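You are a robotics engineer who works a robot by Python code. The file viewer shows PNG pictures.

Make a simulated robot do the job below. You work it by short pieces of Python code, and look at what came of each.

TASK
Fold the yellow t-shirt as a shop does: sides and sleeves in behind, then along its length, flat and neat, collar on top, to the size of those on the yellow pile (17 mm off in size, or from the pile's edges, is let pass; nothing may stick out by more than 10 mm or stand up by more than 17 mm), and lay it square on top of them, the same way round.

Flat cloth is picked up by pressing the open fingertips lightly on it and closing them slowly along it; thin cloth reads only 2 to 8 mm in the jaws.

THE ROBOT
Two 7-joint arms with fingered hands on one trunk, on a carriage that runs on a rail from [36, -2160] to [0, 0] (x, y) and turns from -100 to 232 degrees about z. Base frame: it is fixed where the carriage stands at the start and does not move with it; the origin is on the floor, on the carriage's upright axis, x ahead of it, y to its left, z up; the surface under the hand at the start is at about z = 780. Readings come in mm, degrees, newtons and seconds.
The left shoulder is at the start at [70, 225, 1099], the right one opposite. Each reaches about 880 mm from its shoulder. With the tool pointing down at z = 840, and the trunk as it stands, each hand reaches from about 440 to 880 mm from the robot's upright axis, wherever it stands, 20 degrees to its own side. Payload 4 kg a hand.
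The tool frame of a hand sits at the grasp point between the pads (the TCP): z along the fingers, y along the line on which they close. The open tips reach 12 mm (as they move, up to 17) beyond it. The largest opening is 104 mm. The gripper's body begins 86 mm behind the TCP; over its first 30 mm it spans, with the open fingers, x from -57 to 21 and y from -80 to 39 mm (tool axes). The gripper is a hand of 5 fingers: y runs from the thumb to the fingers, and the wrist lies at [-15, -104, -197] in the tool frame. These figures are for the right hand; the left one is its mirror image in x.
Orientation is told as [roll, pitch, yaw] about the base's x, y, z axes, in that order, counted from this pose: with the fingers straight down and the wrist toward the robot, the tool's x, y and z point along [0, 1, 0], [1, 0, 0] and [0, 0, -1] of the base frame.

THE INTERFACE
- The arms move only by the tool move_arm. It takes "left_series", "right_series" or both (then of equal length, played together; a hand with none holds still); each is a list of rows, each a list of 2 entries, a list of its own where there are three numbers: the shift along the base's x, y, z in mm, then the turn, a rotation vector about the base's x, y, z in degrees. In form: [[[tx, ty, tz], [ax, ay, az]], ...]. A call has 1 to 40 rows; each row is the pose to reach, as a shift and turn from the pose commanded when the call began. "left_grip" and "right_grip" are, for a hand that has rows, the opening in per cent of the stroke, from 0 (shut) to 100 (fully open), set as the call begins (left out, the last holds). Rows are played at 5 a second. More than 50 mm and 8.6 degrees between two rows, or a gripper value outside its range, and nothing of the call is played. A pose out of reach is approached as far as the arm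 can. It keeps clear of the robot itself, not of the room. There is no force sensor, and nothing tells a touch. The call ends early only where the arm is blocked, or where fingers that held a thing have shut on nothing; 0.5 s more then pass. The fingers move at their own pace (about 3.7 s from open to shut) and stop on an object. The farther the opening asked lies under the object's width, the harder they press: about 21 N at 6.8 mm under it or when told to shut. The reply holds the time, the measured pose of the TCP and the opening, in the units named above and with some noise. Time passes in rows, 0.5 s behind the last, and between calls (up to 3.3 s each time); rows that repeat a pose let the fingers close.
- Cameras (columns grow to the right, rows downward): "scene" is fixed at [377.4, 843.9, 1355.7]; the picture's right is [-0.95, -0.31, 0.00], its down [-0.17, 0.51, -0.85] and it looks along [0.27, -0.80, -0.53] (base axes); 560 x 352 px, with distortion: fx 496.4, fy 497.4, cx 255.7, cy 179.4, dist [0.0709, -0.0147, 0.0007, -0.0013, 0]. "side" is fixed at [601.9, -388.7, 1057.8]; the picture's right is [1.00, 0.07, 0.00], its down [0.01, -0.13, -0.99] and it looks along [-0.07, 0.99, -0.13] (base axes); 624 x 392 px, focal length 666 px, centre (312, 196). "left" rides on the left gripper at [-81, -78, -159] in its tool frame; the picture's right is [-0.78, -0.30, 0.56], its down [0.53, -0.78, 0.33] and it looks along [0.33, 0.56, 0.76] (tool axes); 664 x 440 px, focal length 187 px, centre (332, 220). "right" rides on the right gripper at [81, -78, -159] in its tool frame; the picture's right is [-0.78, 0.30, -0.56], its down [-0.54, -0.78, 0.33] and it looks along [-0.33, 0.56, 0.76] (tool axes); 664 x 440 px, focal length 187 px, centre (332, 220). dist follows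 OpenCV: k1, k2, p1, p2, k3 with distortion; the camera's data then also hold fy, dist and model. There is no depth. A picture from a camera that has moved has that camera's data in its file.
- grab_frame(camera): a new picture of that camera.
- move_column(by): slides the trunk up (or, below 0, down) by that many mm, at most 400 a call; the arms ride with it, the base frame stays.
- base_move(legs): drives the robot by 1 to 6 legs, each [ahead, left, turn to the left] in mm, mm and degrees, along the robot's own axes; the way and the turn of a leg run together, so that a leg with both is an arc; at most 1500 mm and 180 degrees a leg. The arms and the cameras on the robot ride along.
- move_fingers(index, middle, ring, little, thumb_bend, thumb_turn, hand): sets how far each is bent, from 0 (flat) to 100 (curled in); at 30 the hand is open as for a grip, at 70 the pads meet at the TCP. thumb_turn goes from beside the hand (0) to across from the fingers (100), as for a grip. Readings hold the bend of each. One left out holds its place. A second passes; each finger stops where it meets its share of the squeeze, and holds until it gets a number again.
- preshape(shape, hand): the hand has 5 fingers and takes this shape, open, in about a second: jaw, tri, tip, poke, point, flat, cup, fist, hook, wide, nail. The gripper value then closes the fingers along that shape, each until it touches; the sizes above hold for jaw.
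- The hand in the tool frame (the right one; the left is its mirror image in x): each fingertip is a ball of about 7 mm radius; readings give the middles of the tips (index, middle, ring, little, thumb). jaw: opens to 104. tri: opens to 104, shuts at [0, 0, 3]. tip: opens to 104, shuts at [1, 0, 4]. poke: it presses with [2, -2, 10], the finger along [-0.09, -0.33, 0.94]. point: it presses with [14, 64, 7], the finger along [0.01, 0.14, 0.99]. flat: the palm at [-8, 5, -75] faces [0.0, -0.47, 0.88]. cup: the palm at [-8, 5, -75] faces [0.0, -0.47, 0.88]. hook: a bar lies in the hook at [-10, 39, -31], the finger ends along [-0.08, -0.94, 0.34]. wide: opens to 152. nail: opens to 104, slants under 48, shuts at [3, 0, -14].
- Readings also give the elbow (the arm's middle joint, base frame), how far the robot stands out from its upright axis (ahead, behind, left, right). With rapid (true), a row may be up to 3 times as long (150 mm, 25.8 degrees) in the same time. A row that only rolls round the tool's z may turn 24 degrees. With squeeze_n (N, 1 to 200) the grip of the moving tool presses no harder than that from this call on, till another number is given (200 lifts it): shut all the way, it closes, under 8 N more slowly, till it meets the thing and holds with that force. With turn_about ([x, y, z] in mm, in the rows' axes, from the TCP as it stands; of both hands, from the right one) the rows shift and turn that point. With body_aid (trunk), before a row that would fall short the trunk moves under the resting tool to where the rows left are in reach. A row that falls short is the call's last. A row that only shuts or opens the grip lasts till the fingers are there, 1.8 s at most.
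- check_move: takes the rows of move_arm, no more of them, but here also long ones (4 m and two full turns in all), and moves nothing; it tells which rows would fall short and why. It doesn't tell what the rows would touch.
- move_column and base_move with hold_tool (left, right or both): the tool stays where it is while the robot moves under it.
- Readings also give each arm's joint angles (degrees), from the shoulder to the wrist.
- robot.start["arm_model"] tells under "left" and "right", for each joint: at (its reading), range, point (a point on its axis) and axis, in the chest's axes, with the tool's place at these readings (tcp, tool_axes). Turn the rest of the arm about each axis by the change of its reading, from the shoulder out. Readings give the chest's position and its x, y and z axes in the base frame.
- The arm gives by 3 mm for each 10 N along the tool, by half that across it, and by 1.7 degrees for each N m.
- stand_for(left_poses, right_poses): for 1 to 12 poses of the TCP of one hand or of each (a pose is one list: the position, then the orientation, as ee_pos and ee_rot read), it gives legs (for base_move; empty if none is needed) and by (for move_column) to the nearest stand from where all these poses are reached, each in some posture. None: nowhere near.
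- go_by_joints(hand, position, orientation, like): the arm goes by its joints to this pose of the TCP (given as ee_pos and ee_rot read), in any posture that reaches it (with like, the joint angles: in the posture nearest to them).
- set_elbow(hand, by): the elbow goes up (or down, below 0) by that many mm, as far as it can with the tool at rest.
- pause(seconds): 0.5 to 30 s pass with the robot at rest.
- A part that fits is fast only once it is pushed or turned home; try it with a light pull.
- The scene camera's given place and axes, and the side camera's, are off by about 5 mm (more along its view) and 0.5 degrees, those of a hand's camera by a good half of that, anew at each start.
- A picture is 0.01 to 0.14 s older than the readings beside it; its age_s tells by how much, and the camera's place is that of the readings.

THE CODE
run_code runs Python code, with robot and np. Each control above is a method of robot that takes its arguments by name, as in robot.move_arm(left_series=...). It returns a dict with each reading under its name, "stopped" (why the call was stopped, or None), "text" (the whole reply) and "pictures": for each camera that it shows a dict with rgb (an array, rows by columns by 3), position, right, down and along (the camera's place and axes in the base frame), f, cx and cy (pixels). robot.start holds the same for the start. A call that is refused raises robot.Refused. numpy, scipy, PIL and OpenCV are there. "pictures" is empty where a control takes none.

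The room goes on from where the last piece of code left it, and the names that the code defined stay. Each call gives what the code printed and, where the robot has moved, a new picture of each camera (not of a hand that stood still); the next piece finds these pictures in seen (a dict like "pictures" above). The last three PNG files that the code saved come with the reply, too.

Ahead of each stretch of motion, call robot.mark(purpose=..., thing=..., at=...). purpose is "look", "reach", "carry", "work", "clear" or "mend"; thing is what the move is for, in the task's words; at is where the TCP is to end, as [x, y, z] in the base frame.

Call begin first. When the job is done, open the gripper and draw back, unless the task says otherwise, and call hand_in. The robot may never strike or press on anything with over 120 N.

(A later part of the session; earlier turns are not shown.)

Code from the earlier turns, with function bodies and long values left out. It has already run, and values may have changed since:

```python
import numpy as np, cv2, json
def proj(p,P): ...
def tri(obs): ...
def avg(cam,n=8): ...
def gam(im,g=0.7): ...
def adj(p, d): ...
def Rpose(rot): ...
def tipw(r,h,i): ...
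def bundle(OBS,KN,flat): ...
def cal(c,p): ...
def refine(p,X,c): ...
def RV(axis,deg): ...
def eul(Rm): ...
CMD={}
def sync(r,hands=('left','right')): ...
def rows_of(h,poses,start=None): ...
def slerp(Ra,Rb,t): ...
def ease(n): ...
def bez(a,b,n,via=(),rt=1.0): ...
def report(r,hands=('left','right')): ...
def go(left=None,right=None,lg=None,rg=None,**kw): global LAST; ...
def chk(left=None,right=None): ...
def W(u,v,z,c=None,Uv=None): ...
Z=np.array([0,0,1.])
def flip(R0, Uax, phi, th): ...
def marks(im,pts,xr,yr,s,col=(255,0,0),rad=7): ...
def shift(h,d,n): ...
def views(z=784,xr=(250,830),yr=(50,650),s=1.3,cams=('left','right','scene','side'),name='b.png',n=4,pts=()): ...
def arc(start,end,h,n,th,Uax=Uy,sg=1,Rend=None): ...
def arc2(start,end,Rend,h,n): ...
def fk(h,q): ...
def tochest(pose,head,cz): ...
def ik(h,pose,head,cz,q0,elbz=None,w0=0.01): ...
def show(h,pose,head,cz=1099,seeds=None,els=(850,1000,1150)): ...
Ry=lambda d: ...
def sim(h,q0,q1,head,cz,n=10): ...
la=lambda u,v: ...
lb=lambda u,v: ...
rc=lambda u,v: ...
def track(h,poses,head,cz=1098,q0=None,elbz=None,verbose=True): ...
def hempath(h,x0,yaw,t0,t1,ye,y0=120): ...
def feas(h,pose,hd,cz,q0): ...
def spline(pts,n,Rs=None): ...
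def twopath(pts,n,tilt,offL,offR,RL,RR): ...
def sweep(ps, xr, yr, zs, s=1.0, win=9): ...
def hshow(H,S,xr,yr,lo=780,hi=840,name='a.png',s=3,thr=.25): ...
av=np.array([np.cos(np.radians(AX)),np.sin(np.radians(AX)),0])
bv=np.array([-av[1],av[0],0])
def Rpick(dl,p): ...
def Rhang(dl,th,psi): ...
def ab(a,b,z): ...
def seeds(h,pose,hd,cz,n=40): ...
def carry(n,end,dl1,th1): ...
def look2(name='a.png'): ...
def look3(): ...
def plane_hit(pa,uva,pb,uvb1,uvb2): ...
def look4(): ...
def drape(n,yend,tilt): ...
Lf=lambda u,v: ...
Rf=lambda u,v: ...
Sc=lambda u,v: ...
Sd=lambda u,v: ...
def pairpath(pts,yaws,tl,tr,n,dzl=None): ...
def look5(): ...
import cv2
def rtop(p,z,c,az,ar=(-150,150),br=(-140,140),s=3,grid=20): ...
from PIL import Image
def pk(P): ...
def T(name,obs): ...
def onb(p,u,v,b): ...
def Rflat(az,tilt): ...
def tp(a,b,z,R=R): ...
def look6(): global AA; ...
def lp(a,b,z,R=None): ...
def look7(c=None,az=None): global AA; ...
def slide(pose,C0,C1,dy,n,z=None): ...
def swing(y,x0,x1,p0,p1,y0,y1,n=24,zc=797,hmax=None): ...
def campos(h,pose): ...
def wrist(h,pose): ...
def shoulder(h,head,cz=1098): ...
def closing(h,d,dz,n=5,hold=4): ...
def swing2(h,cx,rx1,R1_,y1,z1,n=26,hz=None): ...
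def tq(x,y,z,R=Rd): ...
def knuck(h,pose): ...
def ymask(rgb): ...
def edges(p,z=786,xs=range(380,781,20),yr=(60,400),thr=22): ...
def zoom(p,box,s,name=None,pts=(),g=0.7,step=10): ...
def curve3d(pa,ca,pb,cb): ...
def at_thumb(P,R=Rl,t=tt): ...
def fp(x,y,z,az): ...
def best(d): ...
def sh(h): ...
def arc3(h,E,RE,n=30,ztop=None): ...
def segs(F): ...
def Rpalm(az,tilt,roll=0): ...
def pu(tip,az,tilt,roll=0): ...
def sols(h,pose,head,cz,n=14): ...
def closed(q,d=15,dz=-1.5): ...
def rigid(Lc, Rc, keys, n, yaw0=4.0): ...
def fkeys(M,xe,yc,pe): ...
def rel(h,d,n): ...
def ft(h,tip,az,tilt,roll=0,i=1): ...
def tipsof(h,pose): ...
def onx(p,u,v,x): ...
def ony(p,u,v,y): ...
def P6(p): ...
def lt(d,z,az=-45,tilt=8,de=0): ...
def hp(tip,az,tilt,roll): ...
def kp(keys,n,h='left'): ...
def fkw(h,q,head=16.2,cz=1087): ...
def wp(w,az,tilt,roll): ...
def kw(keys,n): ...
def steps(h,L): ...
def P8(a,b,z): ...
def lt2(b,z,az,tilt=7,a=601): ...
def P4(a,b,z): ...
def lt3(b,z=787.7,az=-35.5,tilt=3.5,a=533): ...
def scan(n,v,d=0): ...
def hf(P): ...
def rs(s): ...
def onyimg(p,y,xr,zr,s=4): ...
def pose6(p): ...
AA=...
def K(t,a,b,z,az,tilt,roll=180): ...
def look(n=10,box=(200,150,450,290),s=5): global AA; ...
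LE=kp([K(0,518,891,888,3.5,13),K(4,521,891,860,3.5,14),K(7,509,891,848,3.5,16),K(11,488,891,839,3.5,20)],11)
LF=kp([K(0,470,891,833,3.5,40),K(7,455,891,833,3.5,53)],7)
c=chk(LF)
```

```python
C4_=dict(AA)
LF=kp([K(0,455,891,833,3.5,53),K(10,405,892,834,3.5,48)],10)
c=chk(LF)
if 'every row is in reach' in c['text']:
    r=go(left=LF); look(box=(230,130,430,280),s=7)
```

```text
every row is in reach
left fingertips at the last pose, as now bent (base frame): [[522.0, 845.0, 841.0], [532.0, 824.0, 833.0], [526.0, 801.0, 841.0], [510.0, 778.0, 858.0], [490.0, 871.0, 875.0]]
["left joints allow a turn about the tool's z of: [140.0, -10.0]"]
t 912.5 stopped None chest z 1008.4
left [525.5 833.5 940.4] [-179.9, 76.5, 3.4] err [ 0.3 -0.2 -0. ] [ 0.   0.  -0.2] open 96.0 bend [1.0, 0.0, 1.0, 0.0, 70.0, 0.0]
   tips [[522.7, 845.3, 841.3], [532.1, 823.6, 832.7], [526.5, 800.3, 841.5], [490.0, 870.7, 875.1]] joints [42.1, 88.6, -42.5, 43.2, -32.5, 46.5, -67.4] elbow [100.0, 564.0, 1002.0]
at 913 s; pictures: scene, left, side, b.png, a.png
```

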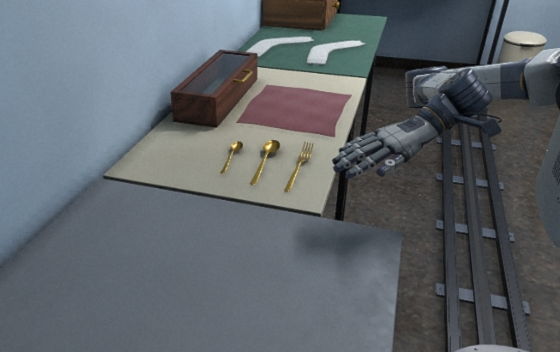

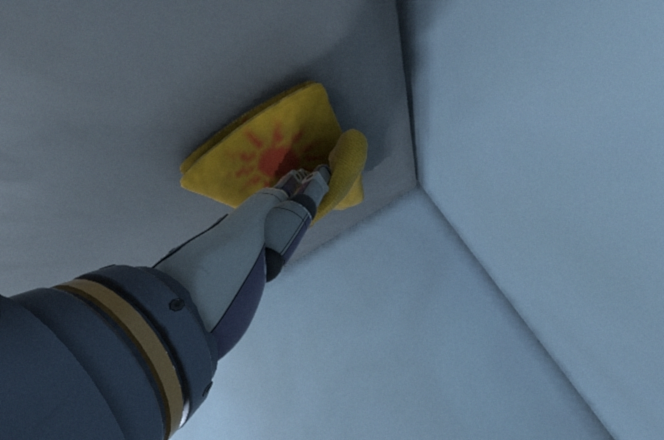

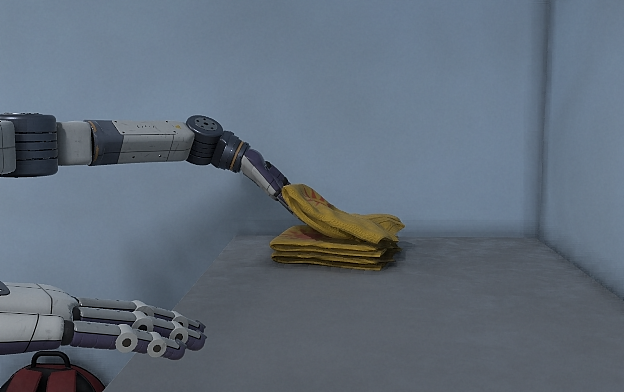

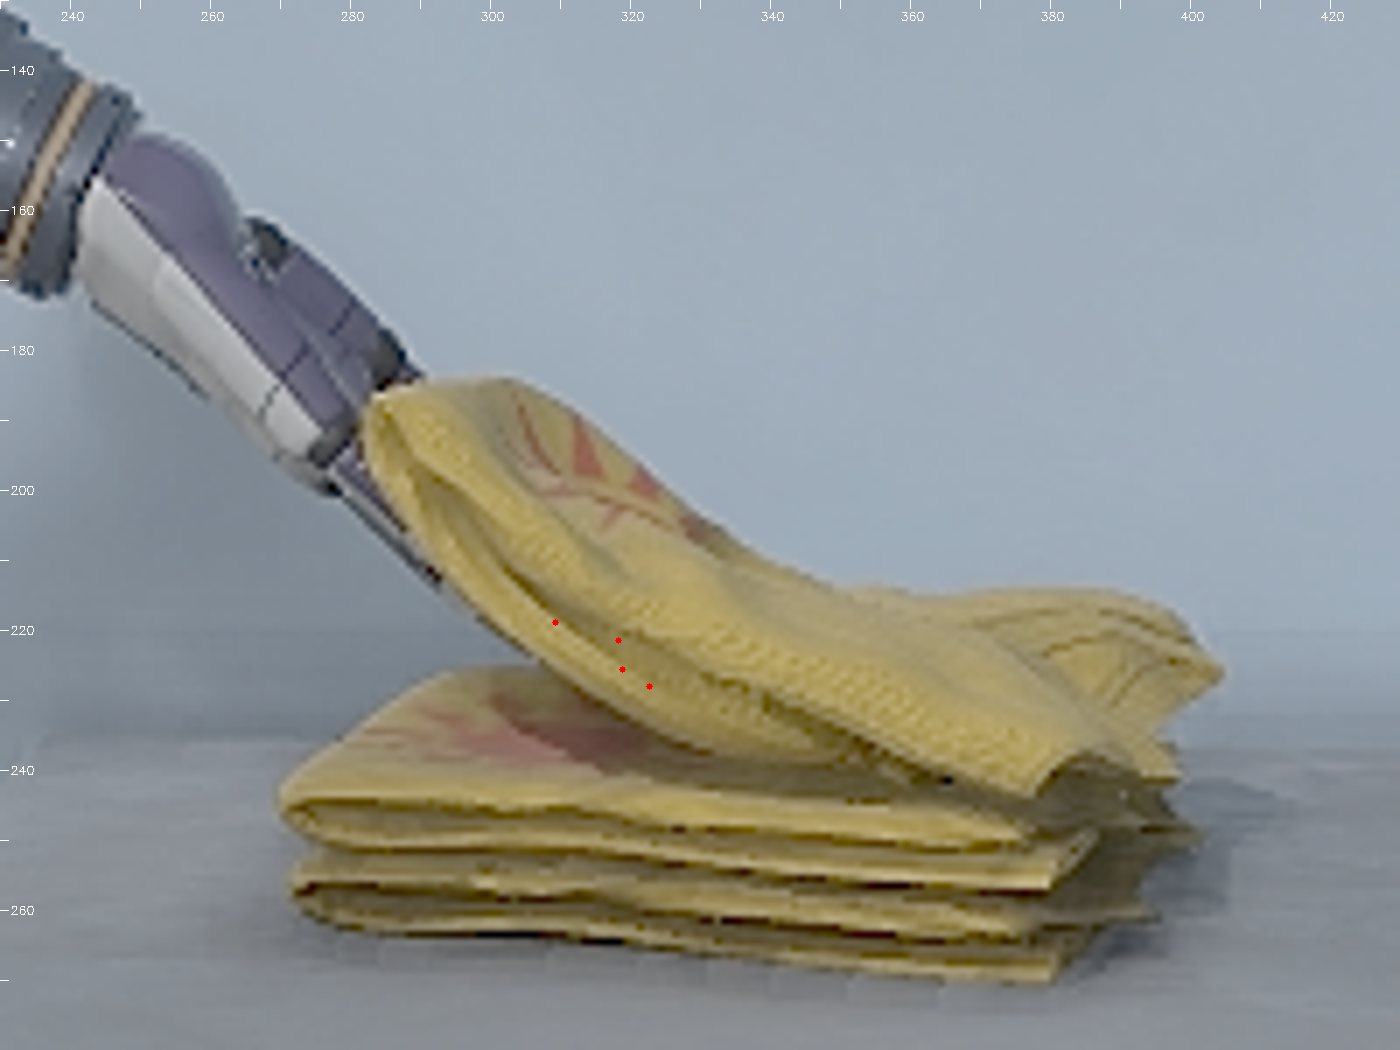

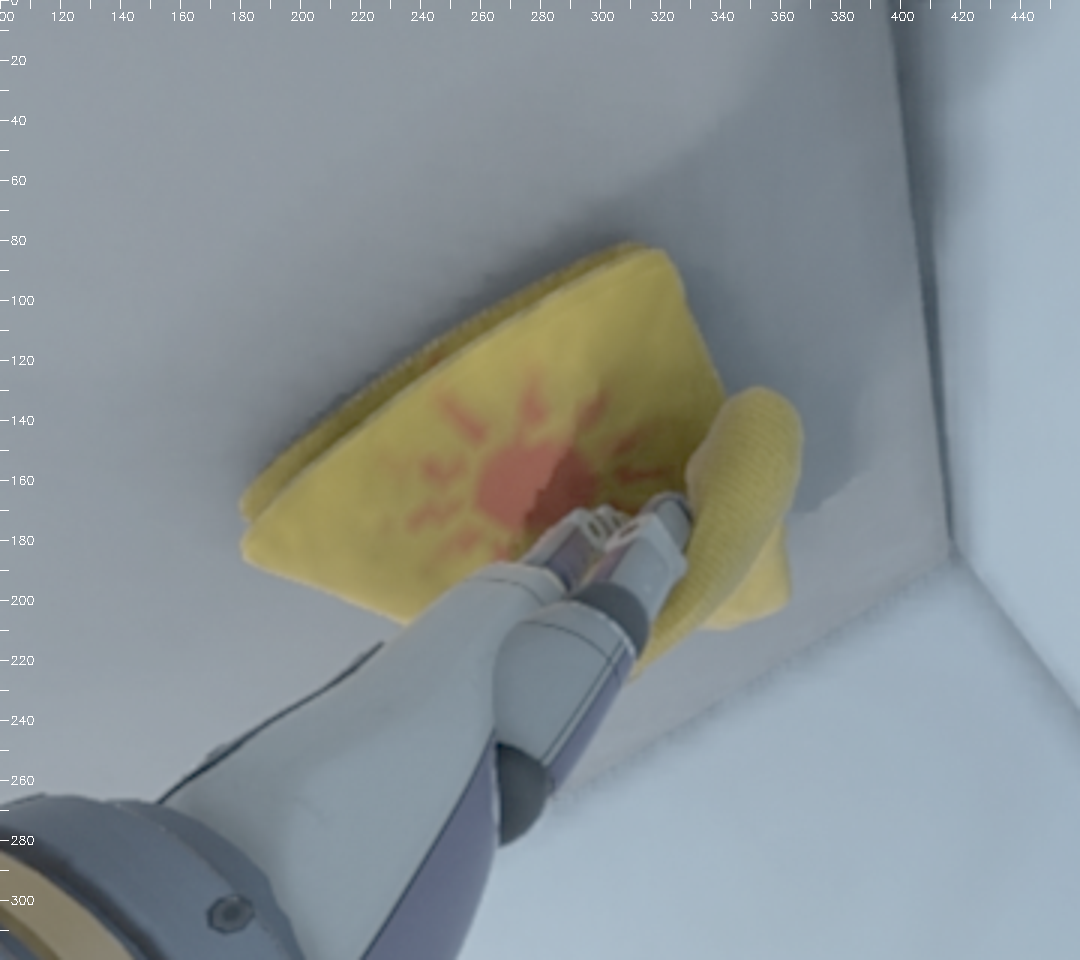

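```python
C5_=dict(AA)
LF=kp([K(0,405,892,834,3.5,48),K(5,392,892,835,3.5,32),K(11,358,893,836,3.5,27)],11)
c=chk(LF)
if 'every row is in reach' in c['text']:
    r=go(left=LF); look(box=(230,150,430,280),s=7)
```

```text
every row is in reach
left fingertips at the last pose, as now bent (base frame): [[474.0, 853.0, 840.0], [486.0, 832.0, 835.0], [478.0, 808.0, 840.0], [457.0, 785.0, 850.0], [431.0, 879.0, 860.0]]
["left joints allow a turn about the tool's z of: [30.0, -20.0]"]
t 915.1 stopped None chest z 1008.4
left [441.4 838.8 933.4] [-179.7, 55.6, 3.7] err [ 0.2 -0.6  0.4] [ 0.2  0.1 -0. ] open 96.0 bend [1.0, 0.0, 1.0, 0.0, 70.0, 0.0]
   tips [[474.0, 853.0, 840.1], [485.9, 831.5, 834.9], [477.7, 808.0, 840.6], [431.2, 877.7, 860.7]] joints [36.5, 98.4, -77.3, 51.1, 50.2, 53.3, -120.2] elbow [60.0, 564.0, 1035.0]
at 915 s; pictures: scene, left, side, b.png, a.png
```

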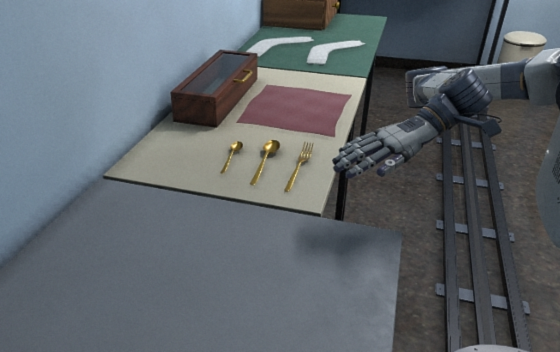

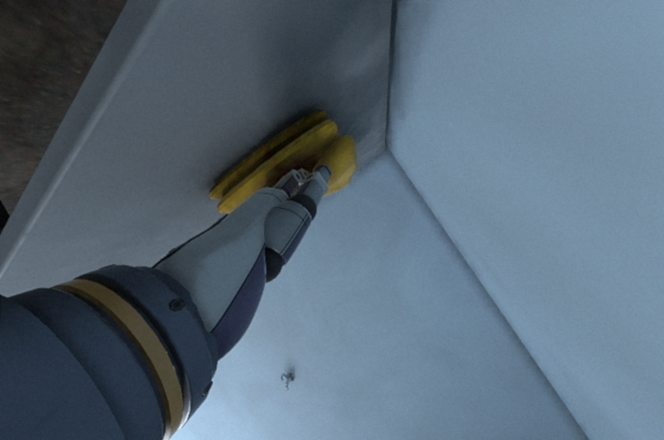

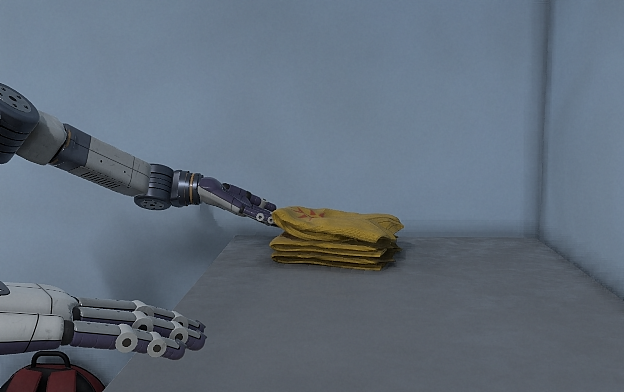

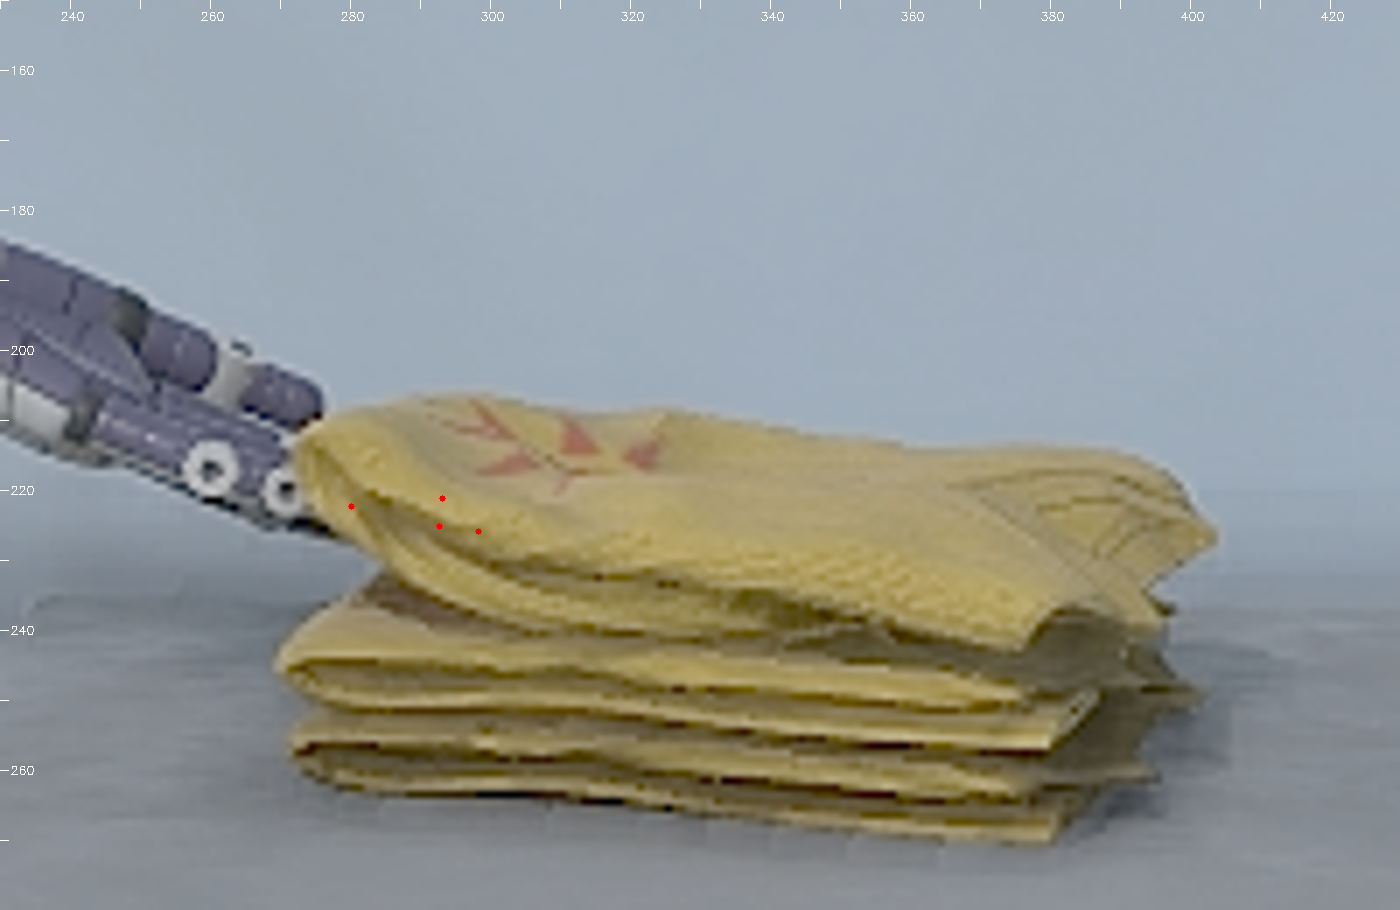

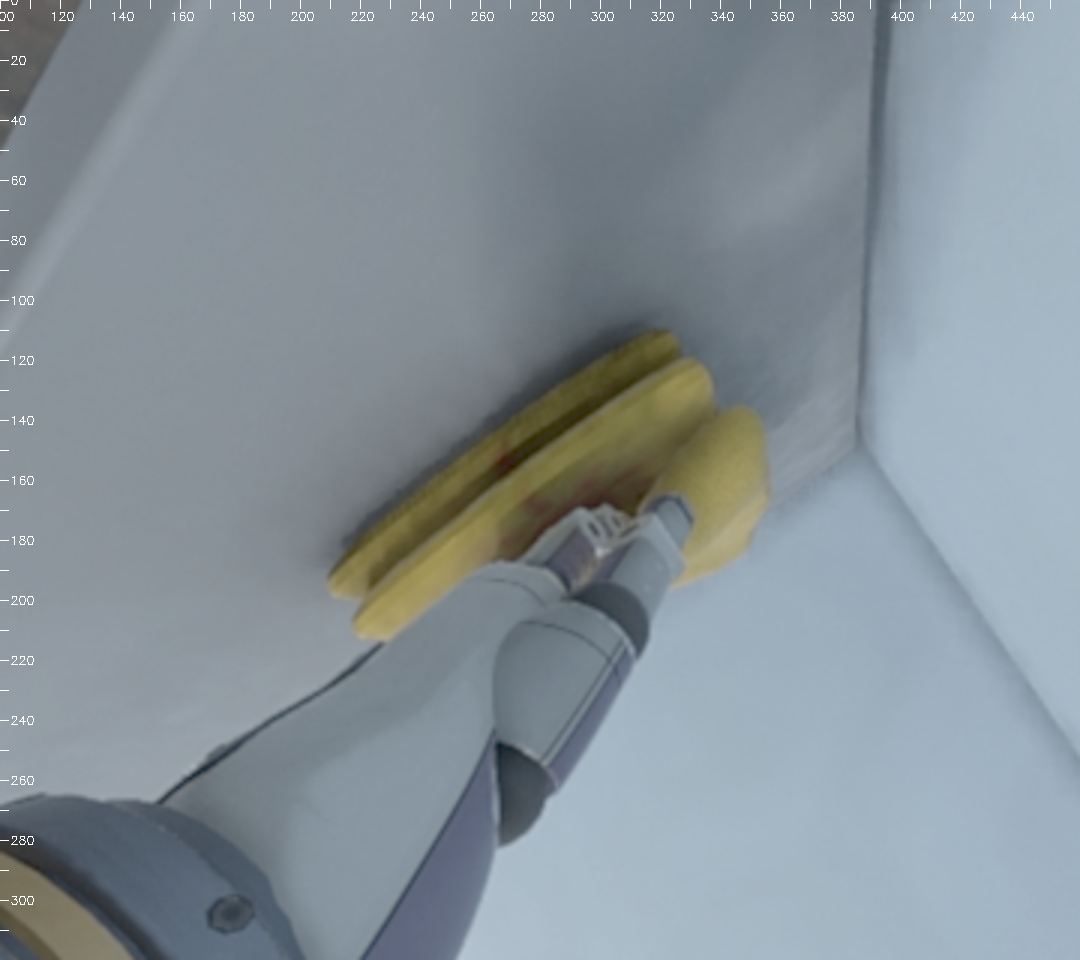

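```python
LF=kp([K(0,358,893,836,3.5,27),K(5,325,893,835,3.5,27),K(9,280,893,838,3.5,29)],9)
robot.mark(purpose='clear',thing='folded yellow t-shirt on the pile',at=[float(v) for v in LF[-1][0]])
c=chk(LF)
if 'every row is in reach' in c['text']:
    r=go(left=LF); look(n=16,box=(250,190,420,280),s=8); C6_=dict(AA)
    zoom(AA['left'],(210,110,370,240),8,'a.png',g=0.5)
```

```text
every row is in reach
left fingertips at the last pose, as now bent (base frame): [[397.0, 865.0, 842.0], [409.0, 843.0, 837.0], [401.0, 820.0, 842.0], [380.0, 797.0, 853.0], [355.0, 890.0, 864.0]]
["left joints allow a turn about the tool's z of: [30.0, -20.0]"]
t 917.4 stopped None chest z 1008.3
left [366.9 851.2 936.2] [-179.6, 57.4, 3.9] err [-0.6  0.1 -0.3] [ 0.2 -0.1  0.1] open 96.0 bend [1.0, 0.0, 1.0, 0.0, 70.0, 0.0]
   tips [[396.5, 865.3, 841.9], [408.3, 843.8, 836.4], [400.3, 820.4, 842.4], [354.4, 890.0, 863.8]] joints [35.4, 104.8, -89.2, 52.8, 58.3, 62.7, -121.4] elbow [36.0, 559.0, 1064.0]
at 917 s; pictures: scene, left, side, b.png, a.png
```

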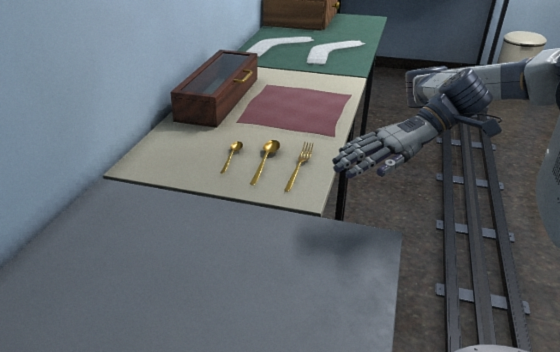

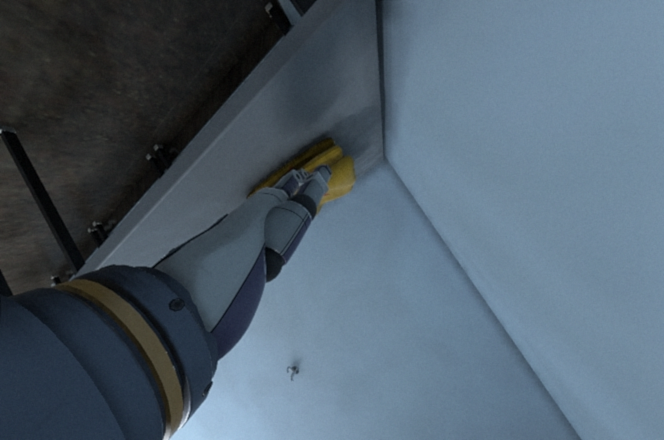

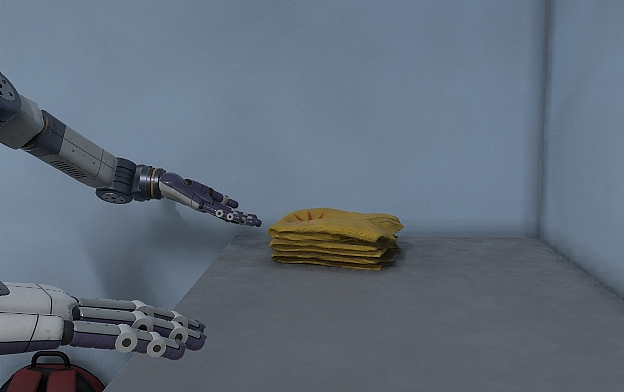

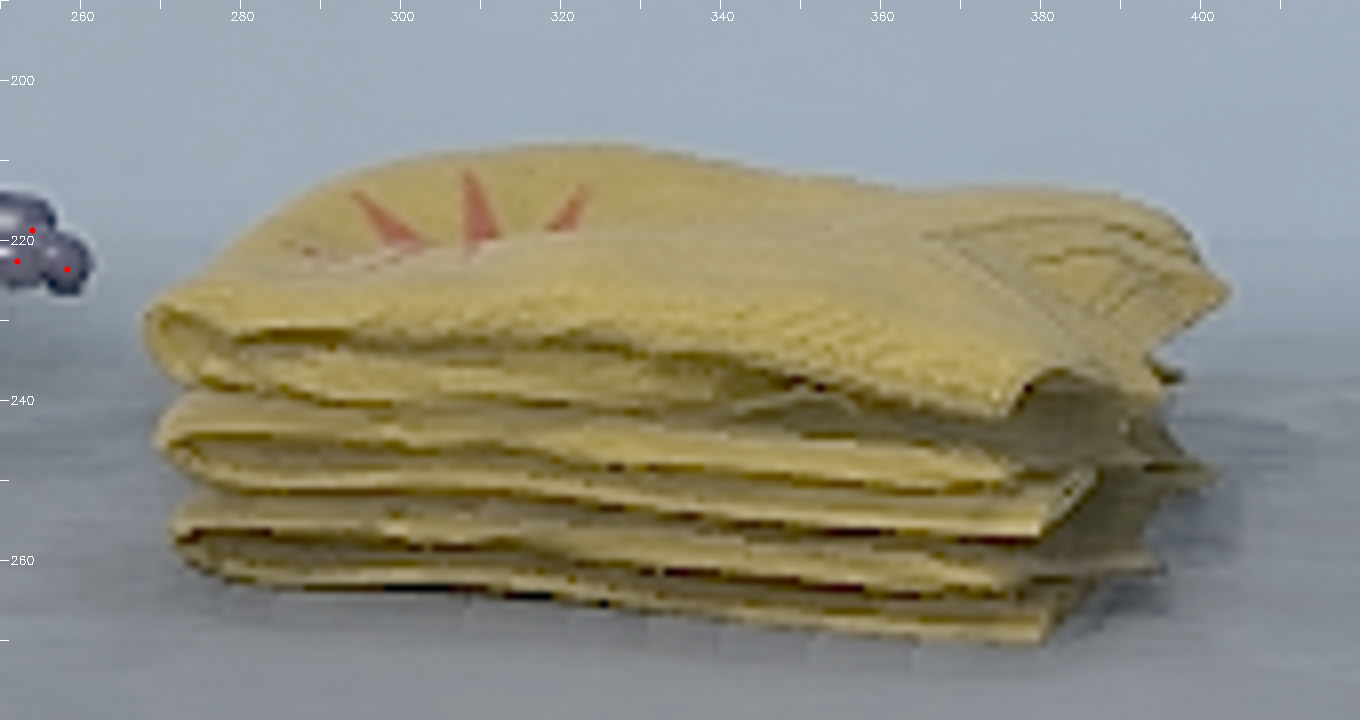

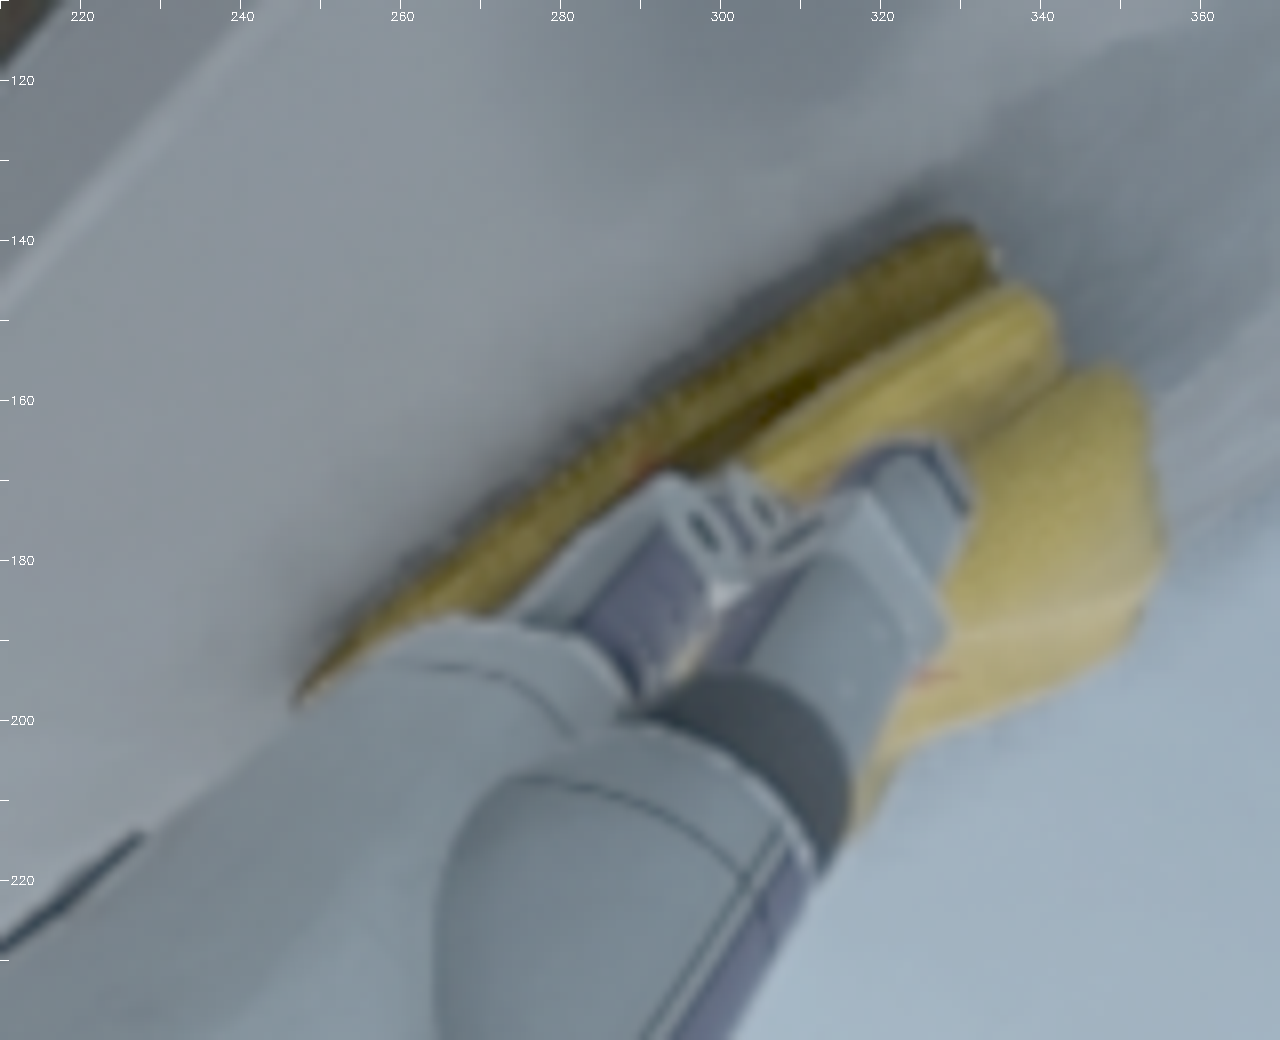

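```python
from matplotlib.path import Path
```

```text
Traceback (most recent call last):
  File "code348", line 1, in <module>
    from matplotlib.path import Path
ModuleNotFoundError: No module named 'matplotlib'
at 917 s; pictures: none, as the robot has not moved
```

```python
HM=np.array([(0,290),(65,282),(155,264),(265,187),(290,168),(325,165),(331,172),(312,220),(265,290),(215,360),(165,440),(0,440)],np.float32)
def vcam(pose):
    p,R=pose; return dict(position=p+R@np.array([-81,-78,-159.]),right=R@np.array([-.78,-.30,.56]),down=R@np.array([.53,-.78,.33]),along=R@np.array([.33,.56,.76]),f=187,cx=332,cy=220)
G=np.array([ab(a,b,845) for a in np.linspace(315,545,7) for b in np.linspace(800,980,6)])
def vis(pose):
    c=vcam(pose); d=G-c['position']; zc=d@c['along']; u=332+187*(d@c['right'])/zc; v=220+187*(d@c['down'])/zc
    ok=(zc>0)&(u>0)&(u<664)&(v>0)&(v<440)&np.array([cv2.pointPolygonTest(HM,(float(a),float(b)),False)<0 for a,b in zip(u,v)])
    return round(ok.mean(),2)
w0=wrist('left',CMD['left']); print(w0)
keys=[[0,*w0,3.5,29,180],[4,190,822,1005,3,28,165],[11,265,825,1070,5,25,118],[20,335,765,1080,30,25,55],[28,385,700,1070,55,25,0]]
LG=kw(keys,28); print(steps('left',LG))
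for i,p in enumerate(LG): print(i,tipsof('left',p)[[1,4]].round().tolist(),vcam(p)['position'].round(),vis(p))
c=chk(LG)
```

```text
[146.76286142 822.56444087 918.36083208]
(np.float64(28.1), np.float64(9.1))
0 [[420.0, 843.0, 864.0], [365.0, 893.0, 889.0]] [196. 922. 938.] 0.33
1 [[431.0, 846.0, 889.0], [374.0, 896.0, 910.0]] [204. 922. 957.] 0.48
2 [[441.0, 850.0, 910.0], [383.0, 898.0, 928.0]] [212. 922. 972.] 0.74
3 [[452.0, 854.0, 927.0], [391.0, 902.0, 940.0]] [219. 922. 982.] 0.95
4 [[462.0, 859.0, 940.0], [400.0, 905.0, 950.0]] [226. 921. 987.] 1.0
5 [[472.0, 865.0, 953.0], [407.0, 909.0, 957.0]] [232. 919. 991.] 1.0
6 [[482.0, 873.0, 964.0], [415.0, 912.0, 962.0]] [239. 916. 993.] 1.0
7 [[491.0, 880.0, 972.0], [422.0, 915.0, 965.0]] [246. 912. 993.] 1.0
8 [[500.0, 887.0, 978.0], [428.0, 917.0, 966.0]] [252. 905. 992.] 0.95
9 [[507.0, 894.0, 980.0], [434.0, 917.0, 964.0]] [259. 898. 989.] 0.9
10 [[513.0, 899.0, 978.0], [440.0, 916.0, 959.0]] [265. 889. 985.] 0.86
11 [[518.0, 904.0, 974.0], [443.0, 914.0, 953.0]] [271. 878. 980.] 0.81
12 [[521.0, 909.0, 970.0], [446.0, 911.0, 947.0]] [276. 863. 977.] 0.76
13 [[522.0, 914.0, 965.0], [448.0, 906.0, 942.0]] [283. 846. 974.] 0.71
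14 [[522.0, 918.0, 960.0], [449.0, 900.0, 936.0]] [290. 827. 972.] 0.67
15 [[520.0, 921.0, 955.0], [451.0, 893.0, 932.0]] [300. 807. 972.] 0.67
16 [[517.0, 922.0, 950.0], [453.0, 884.0, 928.0]] [311. 786. 972.] 0.67
17 [[515.0, 922.0, 944.0], [456.0, 875.0, 924.0]] [323. 766. 974.] 0.67
18 [[512.0, 921.0, 939.0], [460.0, 865.0, 922.0]] [338. 748. 977.] 0.69
19 [[511.0, 918.0, 934.0], [466.0, 856.0, 920.0]] [353. 732. 980.] 0.76
20 [[510.0, 915.0, 929.0], [472.0, 847.0, 919.0]] [369. 717. 985.] 0.79
21 [[510.0, 910.0, 925.0], [480.0, 838.0, 918.0]] [386. 705. 990.] 0.88
22 [[510.0, 905.0, 920.0], [488.0, 830.0, 918.0]] [403. 694. 996.] 0.93
23 [[510.0, 900.0, 916.0], [496.0, 823.0, 920.0]] [ 420.  685. 1003.] 0.93
24 [[511.0, 894.0, 913.0], [504.0, 817.0, 921.0]] [ 437.  678. 1010.] 0.98
25 [[512.0, 889.0, 910.0], [513.0, 812.0, 924.0]] [ 452.  673. 1018.] 0.98
26 [[512.0, 883.0, 907.0], [520.0, 808.0, 926.0]] [ 467.  670. 1026.] 0.93
27 [[514.0, 878.0, 905.0], [528.0, 805.0, 930.0]] [ 480.  668. 1034.] 0.9
left hand would fall short: row 26 (row 26: joint 1 at its end (1 is at the shoulder); short by 5.0 mm and 112.0 degrees; another posture of the arm reaches the last pose; with body_aid the robot looks for a place from which the rows are in reach)
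left fingertips at the last pose, as now bent (base frame): [[527.0, 856.0, 911.0], [515.0, 877.0, 905.0], [491.0, 883.0, 910.0], [461.0, 878.0, 921.0], [527.0, 806.0, 930.0]]
at 917 s; pictures: scene, side
```

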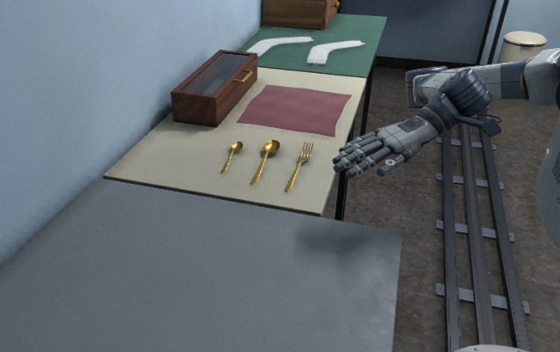

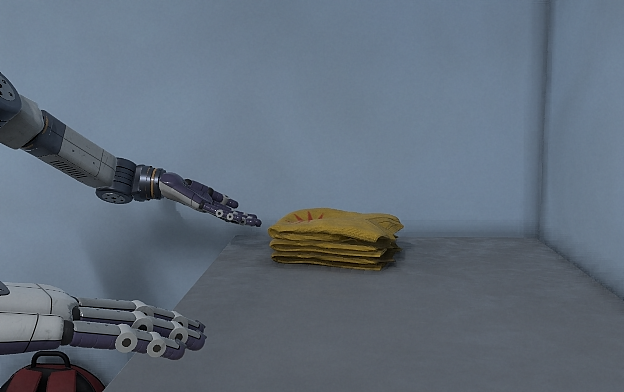

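```python
def tryk(keys,n):
    L=kw(keys,n); a={'left_series':rows_of('left',L)}; t=robot.check_move(**a)['text'].split('\n')[0]; print(steps('left',L),t[:200]); return L
V={}
V[0]=tryk([[0,*w0,3.5,29,180],[5,230,815,1000,3,27,172],[10,320,790,1020,5,22,145],[21,370,735,1050,25,22,68],[31,385,690,1060,50,25,0]],31)
V[1]=tryk([[0,*w0,3.5,29,180],[5,215,815,990,3,25,165],[12,290,790,1010,3,18,115],[21,340,745,1040,15,20,55],[30,370,700,1060,40,25,0]],30)
V[2]=tryk([[0,*w0,3.5,29,180],[5,200,820,1000,3,27,160],[13,260,800,1050,0,22,100],[21,300,770,1060,0,22,45],[28,330,740,1060,15,25,0]],28)
V[3]=tryk([[0,*w0,3.5,29,180],[5,200,820,1000,3,27,160],[13,270,760,1040,10,20,100],[21,330,700,1050,25,20,45],[30,380,660,1060,50,25,0]],30)
```

```text
(np.float64(27.6), np.float64(8.4)) every row is in reach
(np.float64(25.6), np.float64(8.2)) every row is in reach
(np.float64(23.8), np.float64(8.1)) every row is in reach
(np.float64(23.7), np.float64(8.8)) every row is in reach
at 917 s; pictures: scene, side
```

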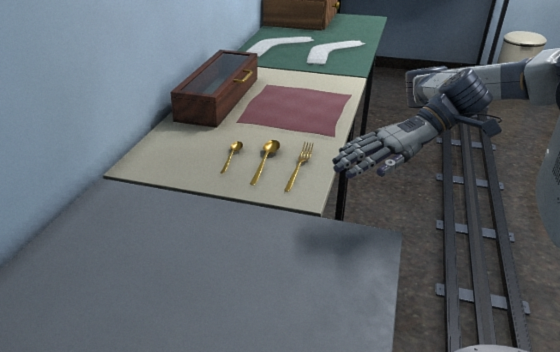

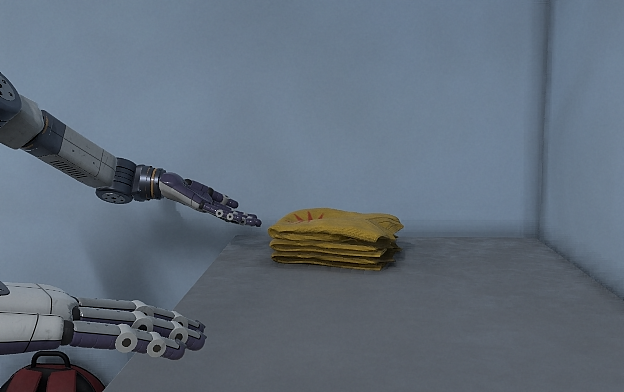

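```python
LG=V[0]
for i,p in enumerate(LG): 
    if i<6 or i%2==0: print(i,tipsof('left',p)[[1,4]].round().tolist(),vcam(p)['position'].round(),vis(p))
press=[ft('left',ab(400,970,838),55,2),ft('left',ab(460,975,838),60,2),ft('left',ab(510,975,838),70,2),ft('left',ab(510,940,838),25,2),ft('left',ab(440,970,838),25,2),ft('left',ab(350,975,838),70,2)]
c=chk(LG[1::2]+[LG[-1]]+press)
```

```text
0 [[425.0, 841.0, 861.0], [371.0, 891.0, 887.0]] [203. 921. 938.] 0.38
1 [[442.0, 840.0, 882.0], [388.0, 890.0, 907.0]] [219. 920. 957.] 0.5
2 [[459.0, 840.0, 901.0], [404.0, 890.0, 924.0]] [234. 919. 972.] 0.67
3 [[476.0, 840.0, 917.0], [420.0, 890.0, 938.0]] [249. 917. 982.] 0.86
4 [[494.0, 840.0, 928.0], [436.0, 889.0, 946.0]] [265. 915. 988.] 1.0
5 [[514.0, 841.0, 937.0], [454.0, 889.0, 952.0]] [281. 912. 989.] 1.0
6 [[535.0, 842.0, 946.0], [474.0, 889.0, 956.0]] [299. 907. 987.] 1.0
8 [[572.0, 846.0, 959.0], [506.0, 887.0, 956.0]] [328. 892. 976.] 0.86
10 [[587.0, 852.0, 960.0], [516.0, 884.0, 949.0]] [339. 873. 964.] 0.76
12 [[591.0, 861.0, 958.0], [518.0, 880.0, 938.0]] [343. 849. 953.] 0.74
14 [[590.0, 871.0, 952.0], [516.0, 874.0, 927.0]] [346. 820. 945.] 0.76
16 [[584.0, 879.0, 944.0], [512.0, 864.0, 917.0]] [353. 786. 940.] 0.74
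18 [[575.0, 884.0, 936.0], [510.0, 850.0, 908.0]] [363. 752. 940.] 0.83
20 [[566.0, 883.0, 927.0], [510.0, 834.0, 903.0]] [379. 721. 945.] 0.88
22 [[558.0, 880.0, 918.0], [513.0, 818.0, 900.0]] [397. 694. 954.] 0.93
24 [[550.0, 875.0, 910.0], [518.0, 804.0, 901.0]] [418. 672. 967.] 0.98
26 [[543.0, 868.0, 903.0], [525.0, 792.0, 905.0]] [440. 657. 984.] 0.98
28 [[536.0, 862.0, 898.0], [531.0, 785.0, 911.0]] [ 460.  649. 1003.] 0.86
30 [[528.0, 856.0, 895.0], [536.0, 783.0, 920.0]] [ 477.  650. 1024.] 0.81
left hand would fall short: row 19, 20 (row 19: joint 1 at its end (1 is at the shoulder); short by 45.0 mm and 9.0 degrees; another posture of the arm reaches the last pose; with body_aid the robot looks for a place from which the rows are in reach)
left fingertips at the last pose, as now bent (base frame): [[509.0, 894.0, 840.0], [492.0, 912.0, 839.0], [467.0, 910.0, 840.0], [438.0, 895.0, 842.0], [519.0, 841.0, 842.0]]
at 917 s; pictures: scene, side
```

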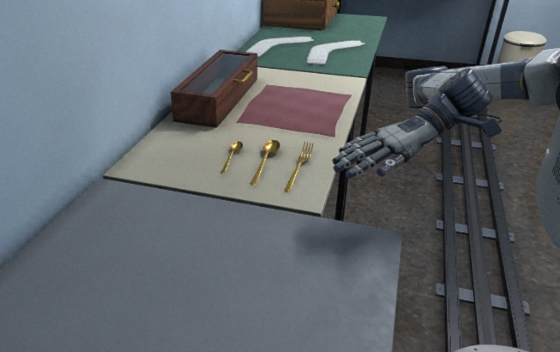

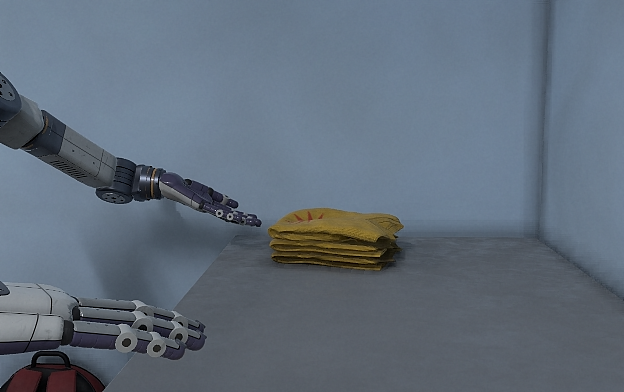

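```python
robot.mark(purpose='reach',thing='top of the folded yellow t-shirt on the pile, to press it flat',at=[float(v) for v in LG[-1][0]])
r=go(left=LG[:7])
AA={c:cal(c,avg(c,16)) for c in ('side','left')}; D1=dict(AA)
def topab(p,z,ar=(290,570),br=(770,1010),s=4,name=None,g=.55,lines=True):
    B,A=np.meshgrid(br[1]-(np.arange(int((br[1]-br[0])*s))+.5)/s, ar[1]-(np.arange(int((ar[1]-ar[0])*s))+.5)/s)
    P=A[...,None]*av+B[...,None]*bv+Z*z
    uv=np.nan_to_num(proj(p,P)-.5,nan=-100).astype(np.float32)
    im=cv2.remap(np.ascontiguousarray(gam(p['rgb'],g)).astype(np.uint8),uv[...,0],uv[...,1],cv2.INTER_CUBIC); o=im.copy()
    for a in range(int(np.ceil(ar[0]/20)*20),ar[1],20): cv2.line(o,(0,int((ar[1]-a)*s)),(o.shape[1],int((ar[1]-a)*s)),(255,255,255),1)
    for b in range(int(np.ceil(br[0]/20)*20),br[1],20): cv2.line(o,(int((br[1]-b)*s),0),(int((br[1]-b)*s),o.shape[0]),(255,255,255),1)
    im=cv2.addWeighted(im,.8,o,.2,0)
    for a in range(int(np.ceil(ar[0]/20)*20),ar[1],20): cv2.putText(im,str(a),(2,int((ar[1]-a)*s)-2),0,.4,(255,255,255),1)
    for b in range(int(np.ceil(br[0]/20)*20),br[1],20): cv2.putText(im,str(b),(int((br[1]-b)*s)+2,12),0,.4,(255,255,255),1)
    if name: Image.fromarray(im).save(name)
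    return im
uv=proj(AA['left'],G); lo=np.maximum(uv.min(0)-35,0).astype(int); hi=(uv.max(0)+35).astype(int)
zoom(AA['left'],(lo[0],lo[1],min(hi[0],664),min(hi[1],440)),5,'a.png',g=.55)
Image.fromarray(np.concatenate([topab(AA['left'],z,s=3) for z in (815,840)],1)).save('c.png')
```

```text
["left joints allow a turn about the tool's z of: [30.0, -10.0]"]
t 919.3 stopped None chest z 1008.4
left [ 483.1  869.1 1035.3] [155.9, 51.6, -8.9] err [-0.2  0.1 -0.6] [ 0.2 -0.1 -0. ] open 96.0 bend [1.0, 0.0, 1.0, 0.0, 70.0, 0.0]
   tips [[520.5, 863.8, 942.8], [535.2, 843.5, 943.8], [529.3, 821.3, 955.0], [473.8, 887.1, 954.7]] joints [21.4, 100.6, -44.4, 49.9, 33.8, 38.3, -90.6] elbow [70.0, 561.0, 1059.0]
at 919 s; pictures: scene, left, side, a.png, c.png
```

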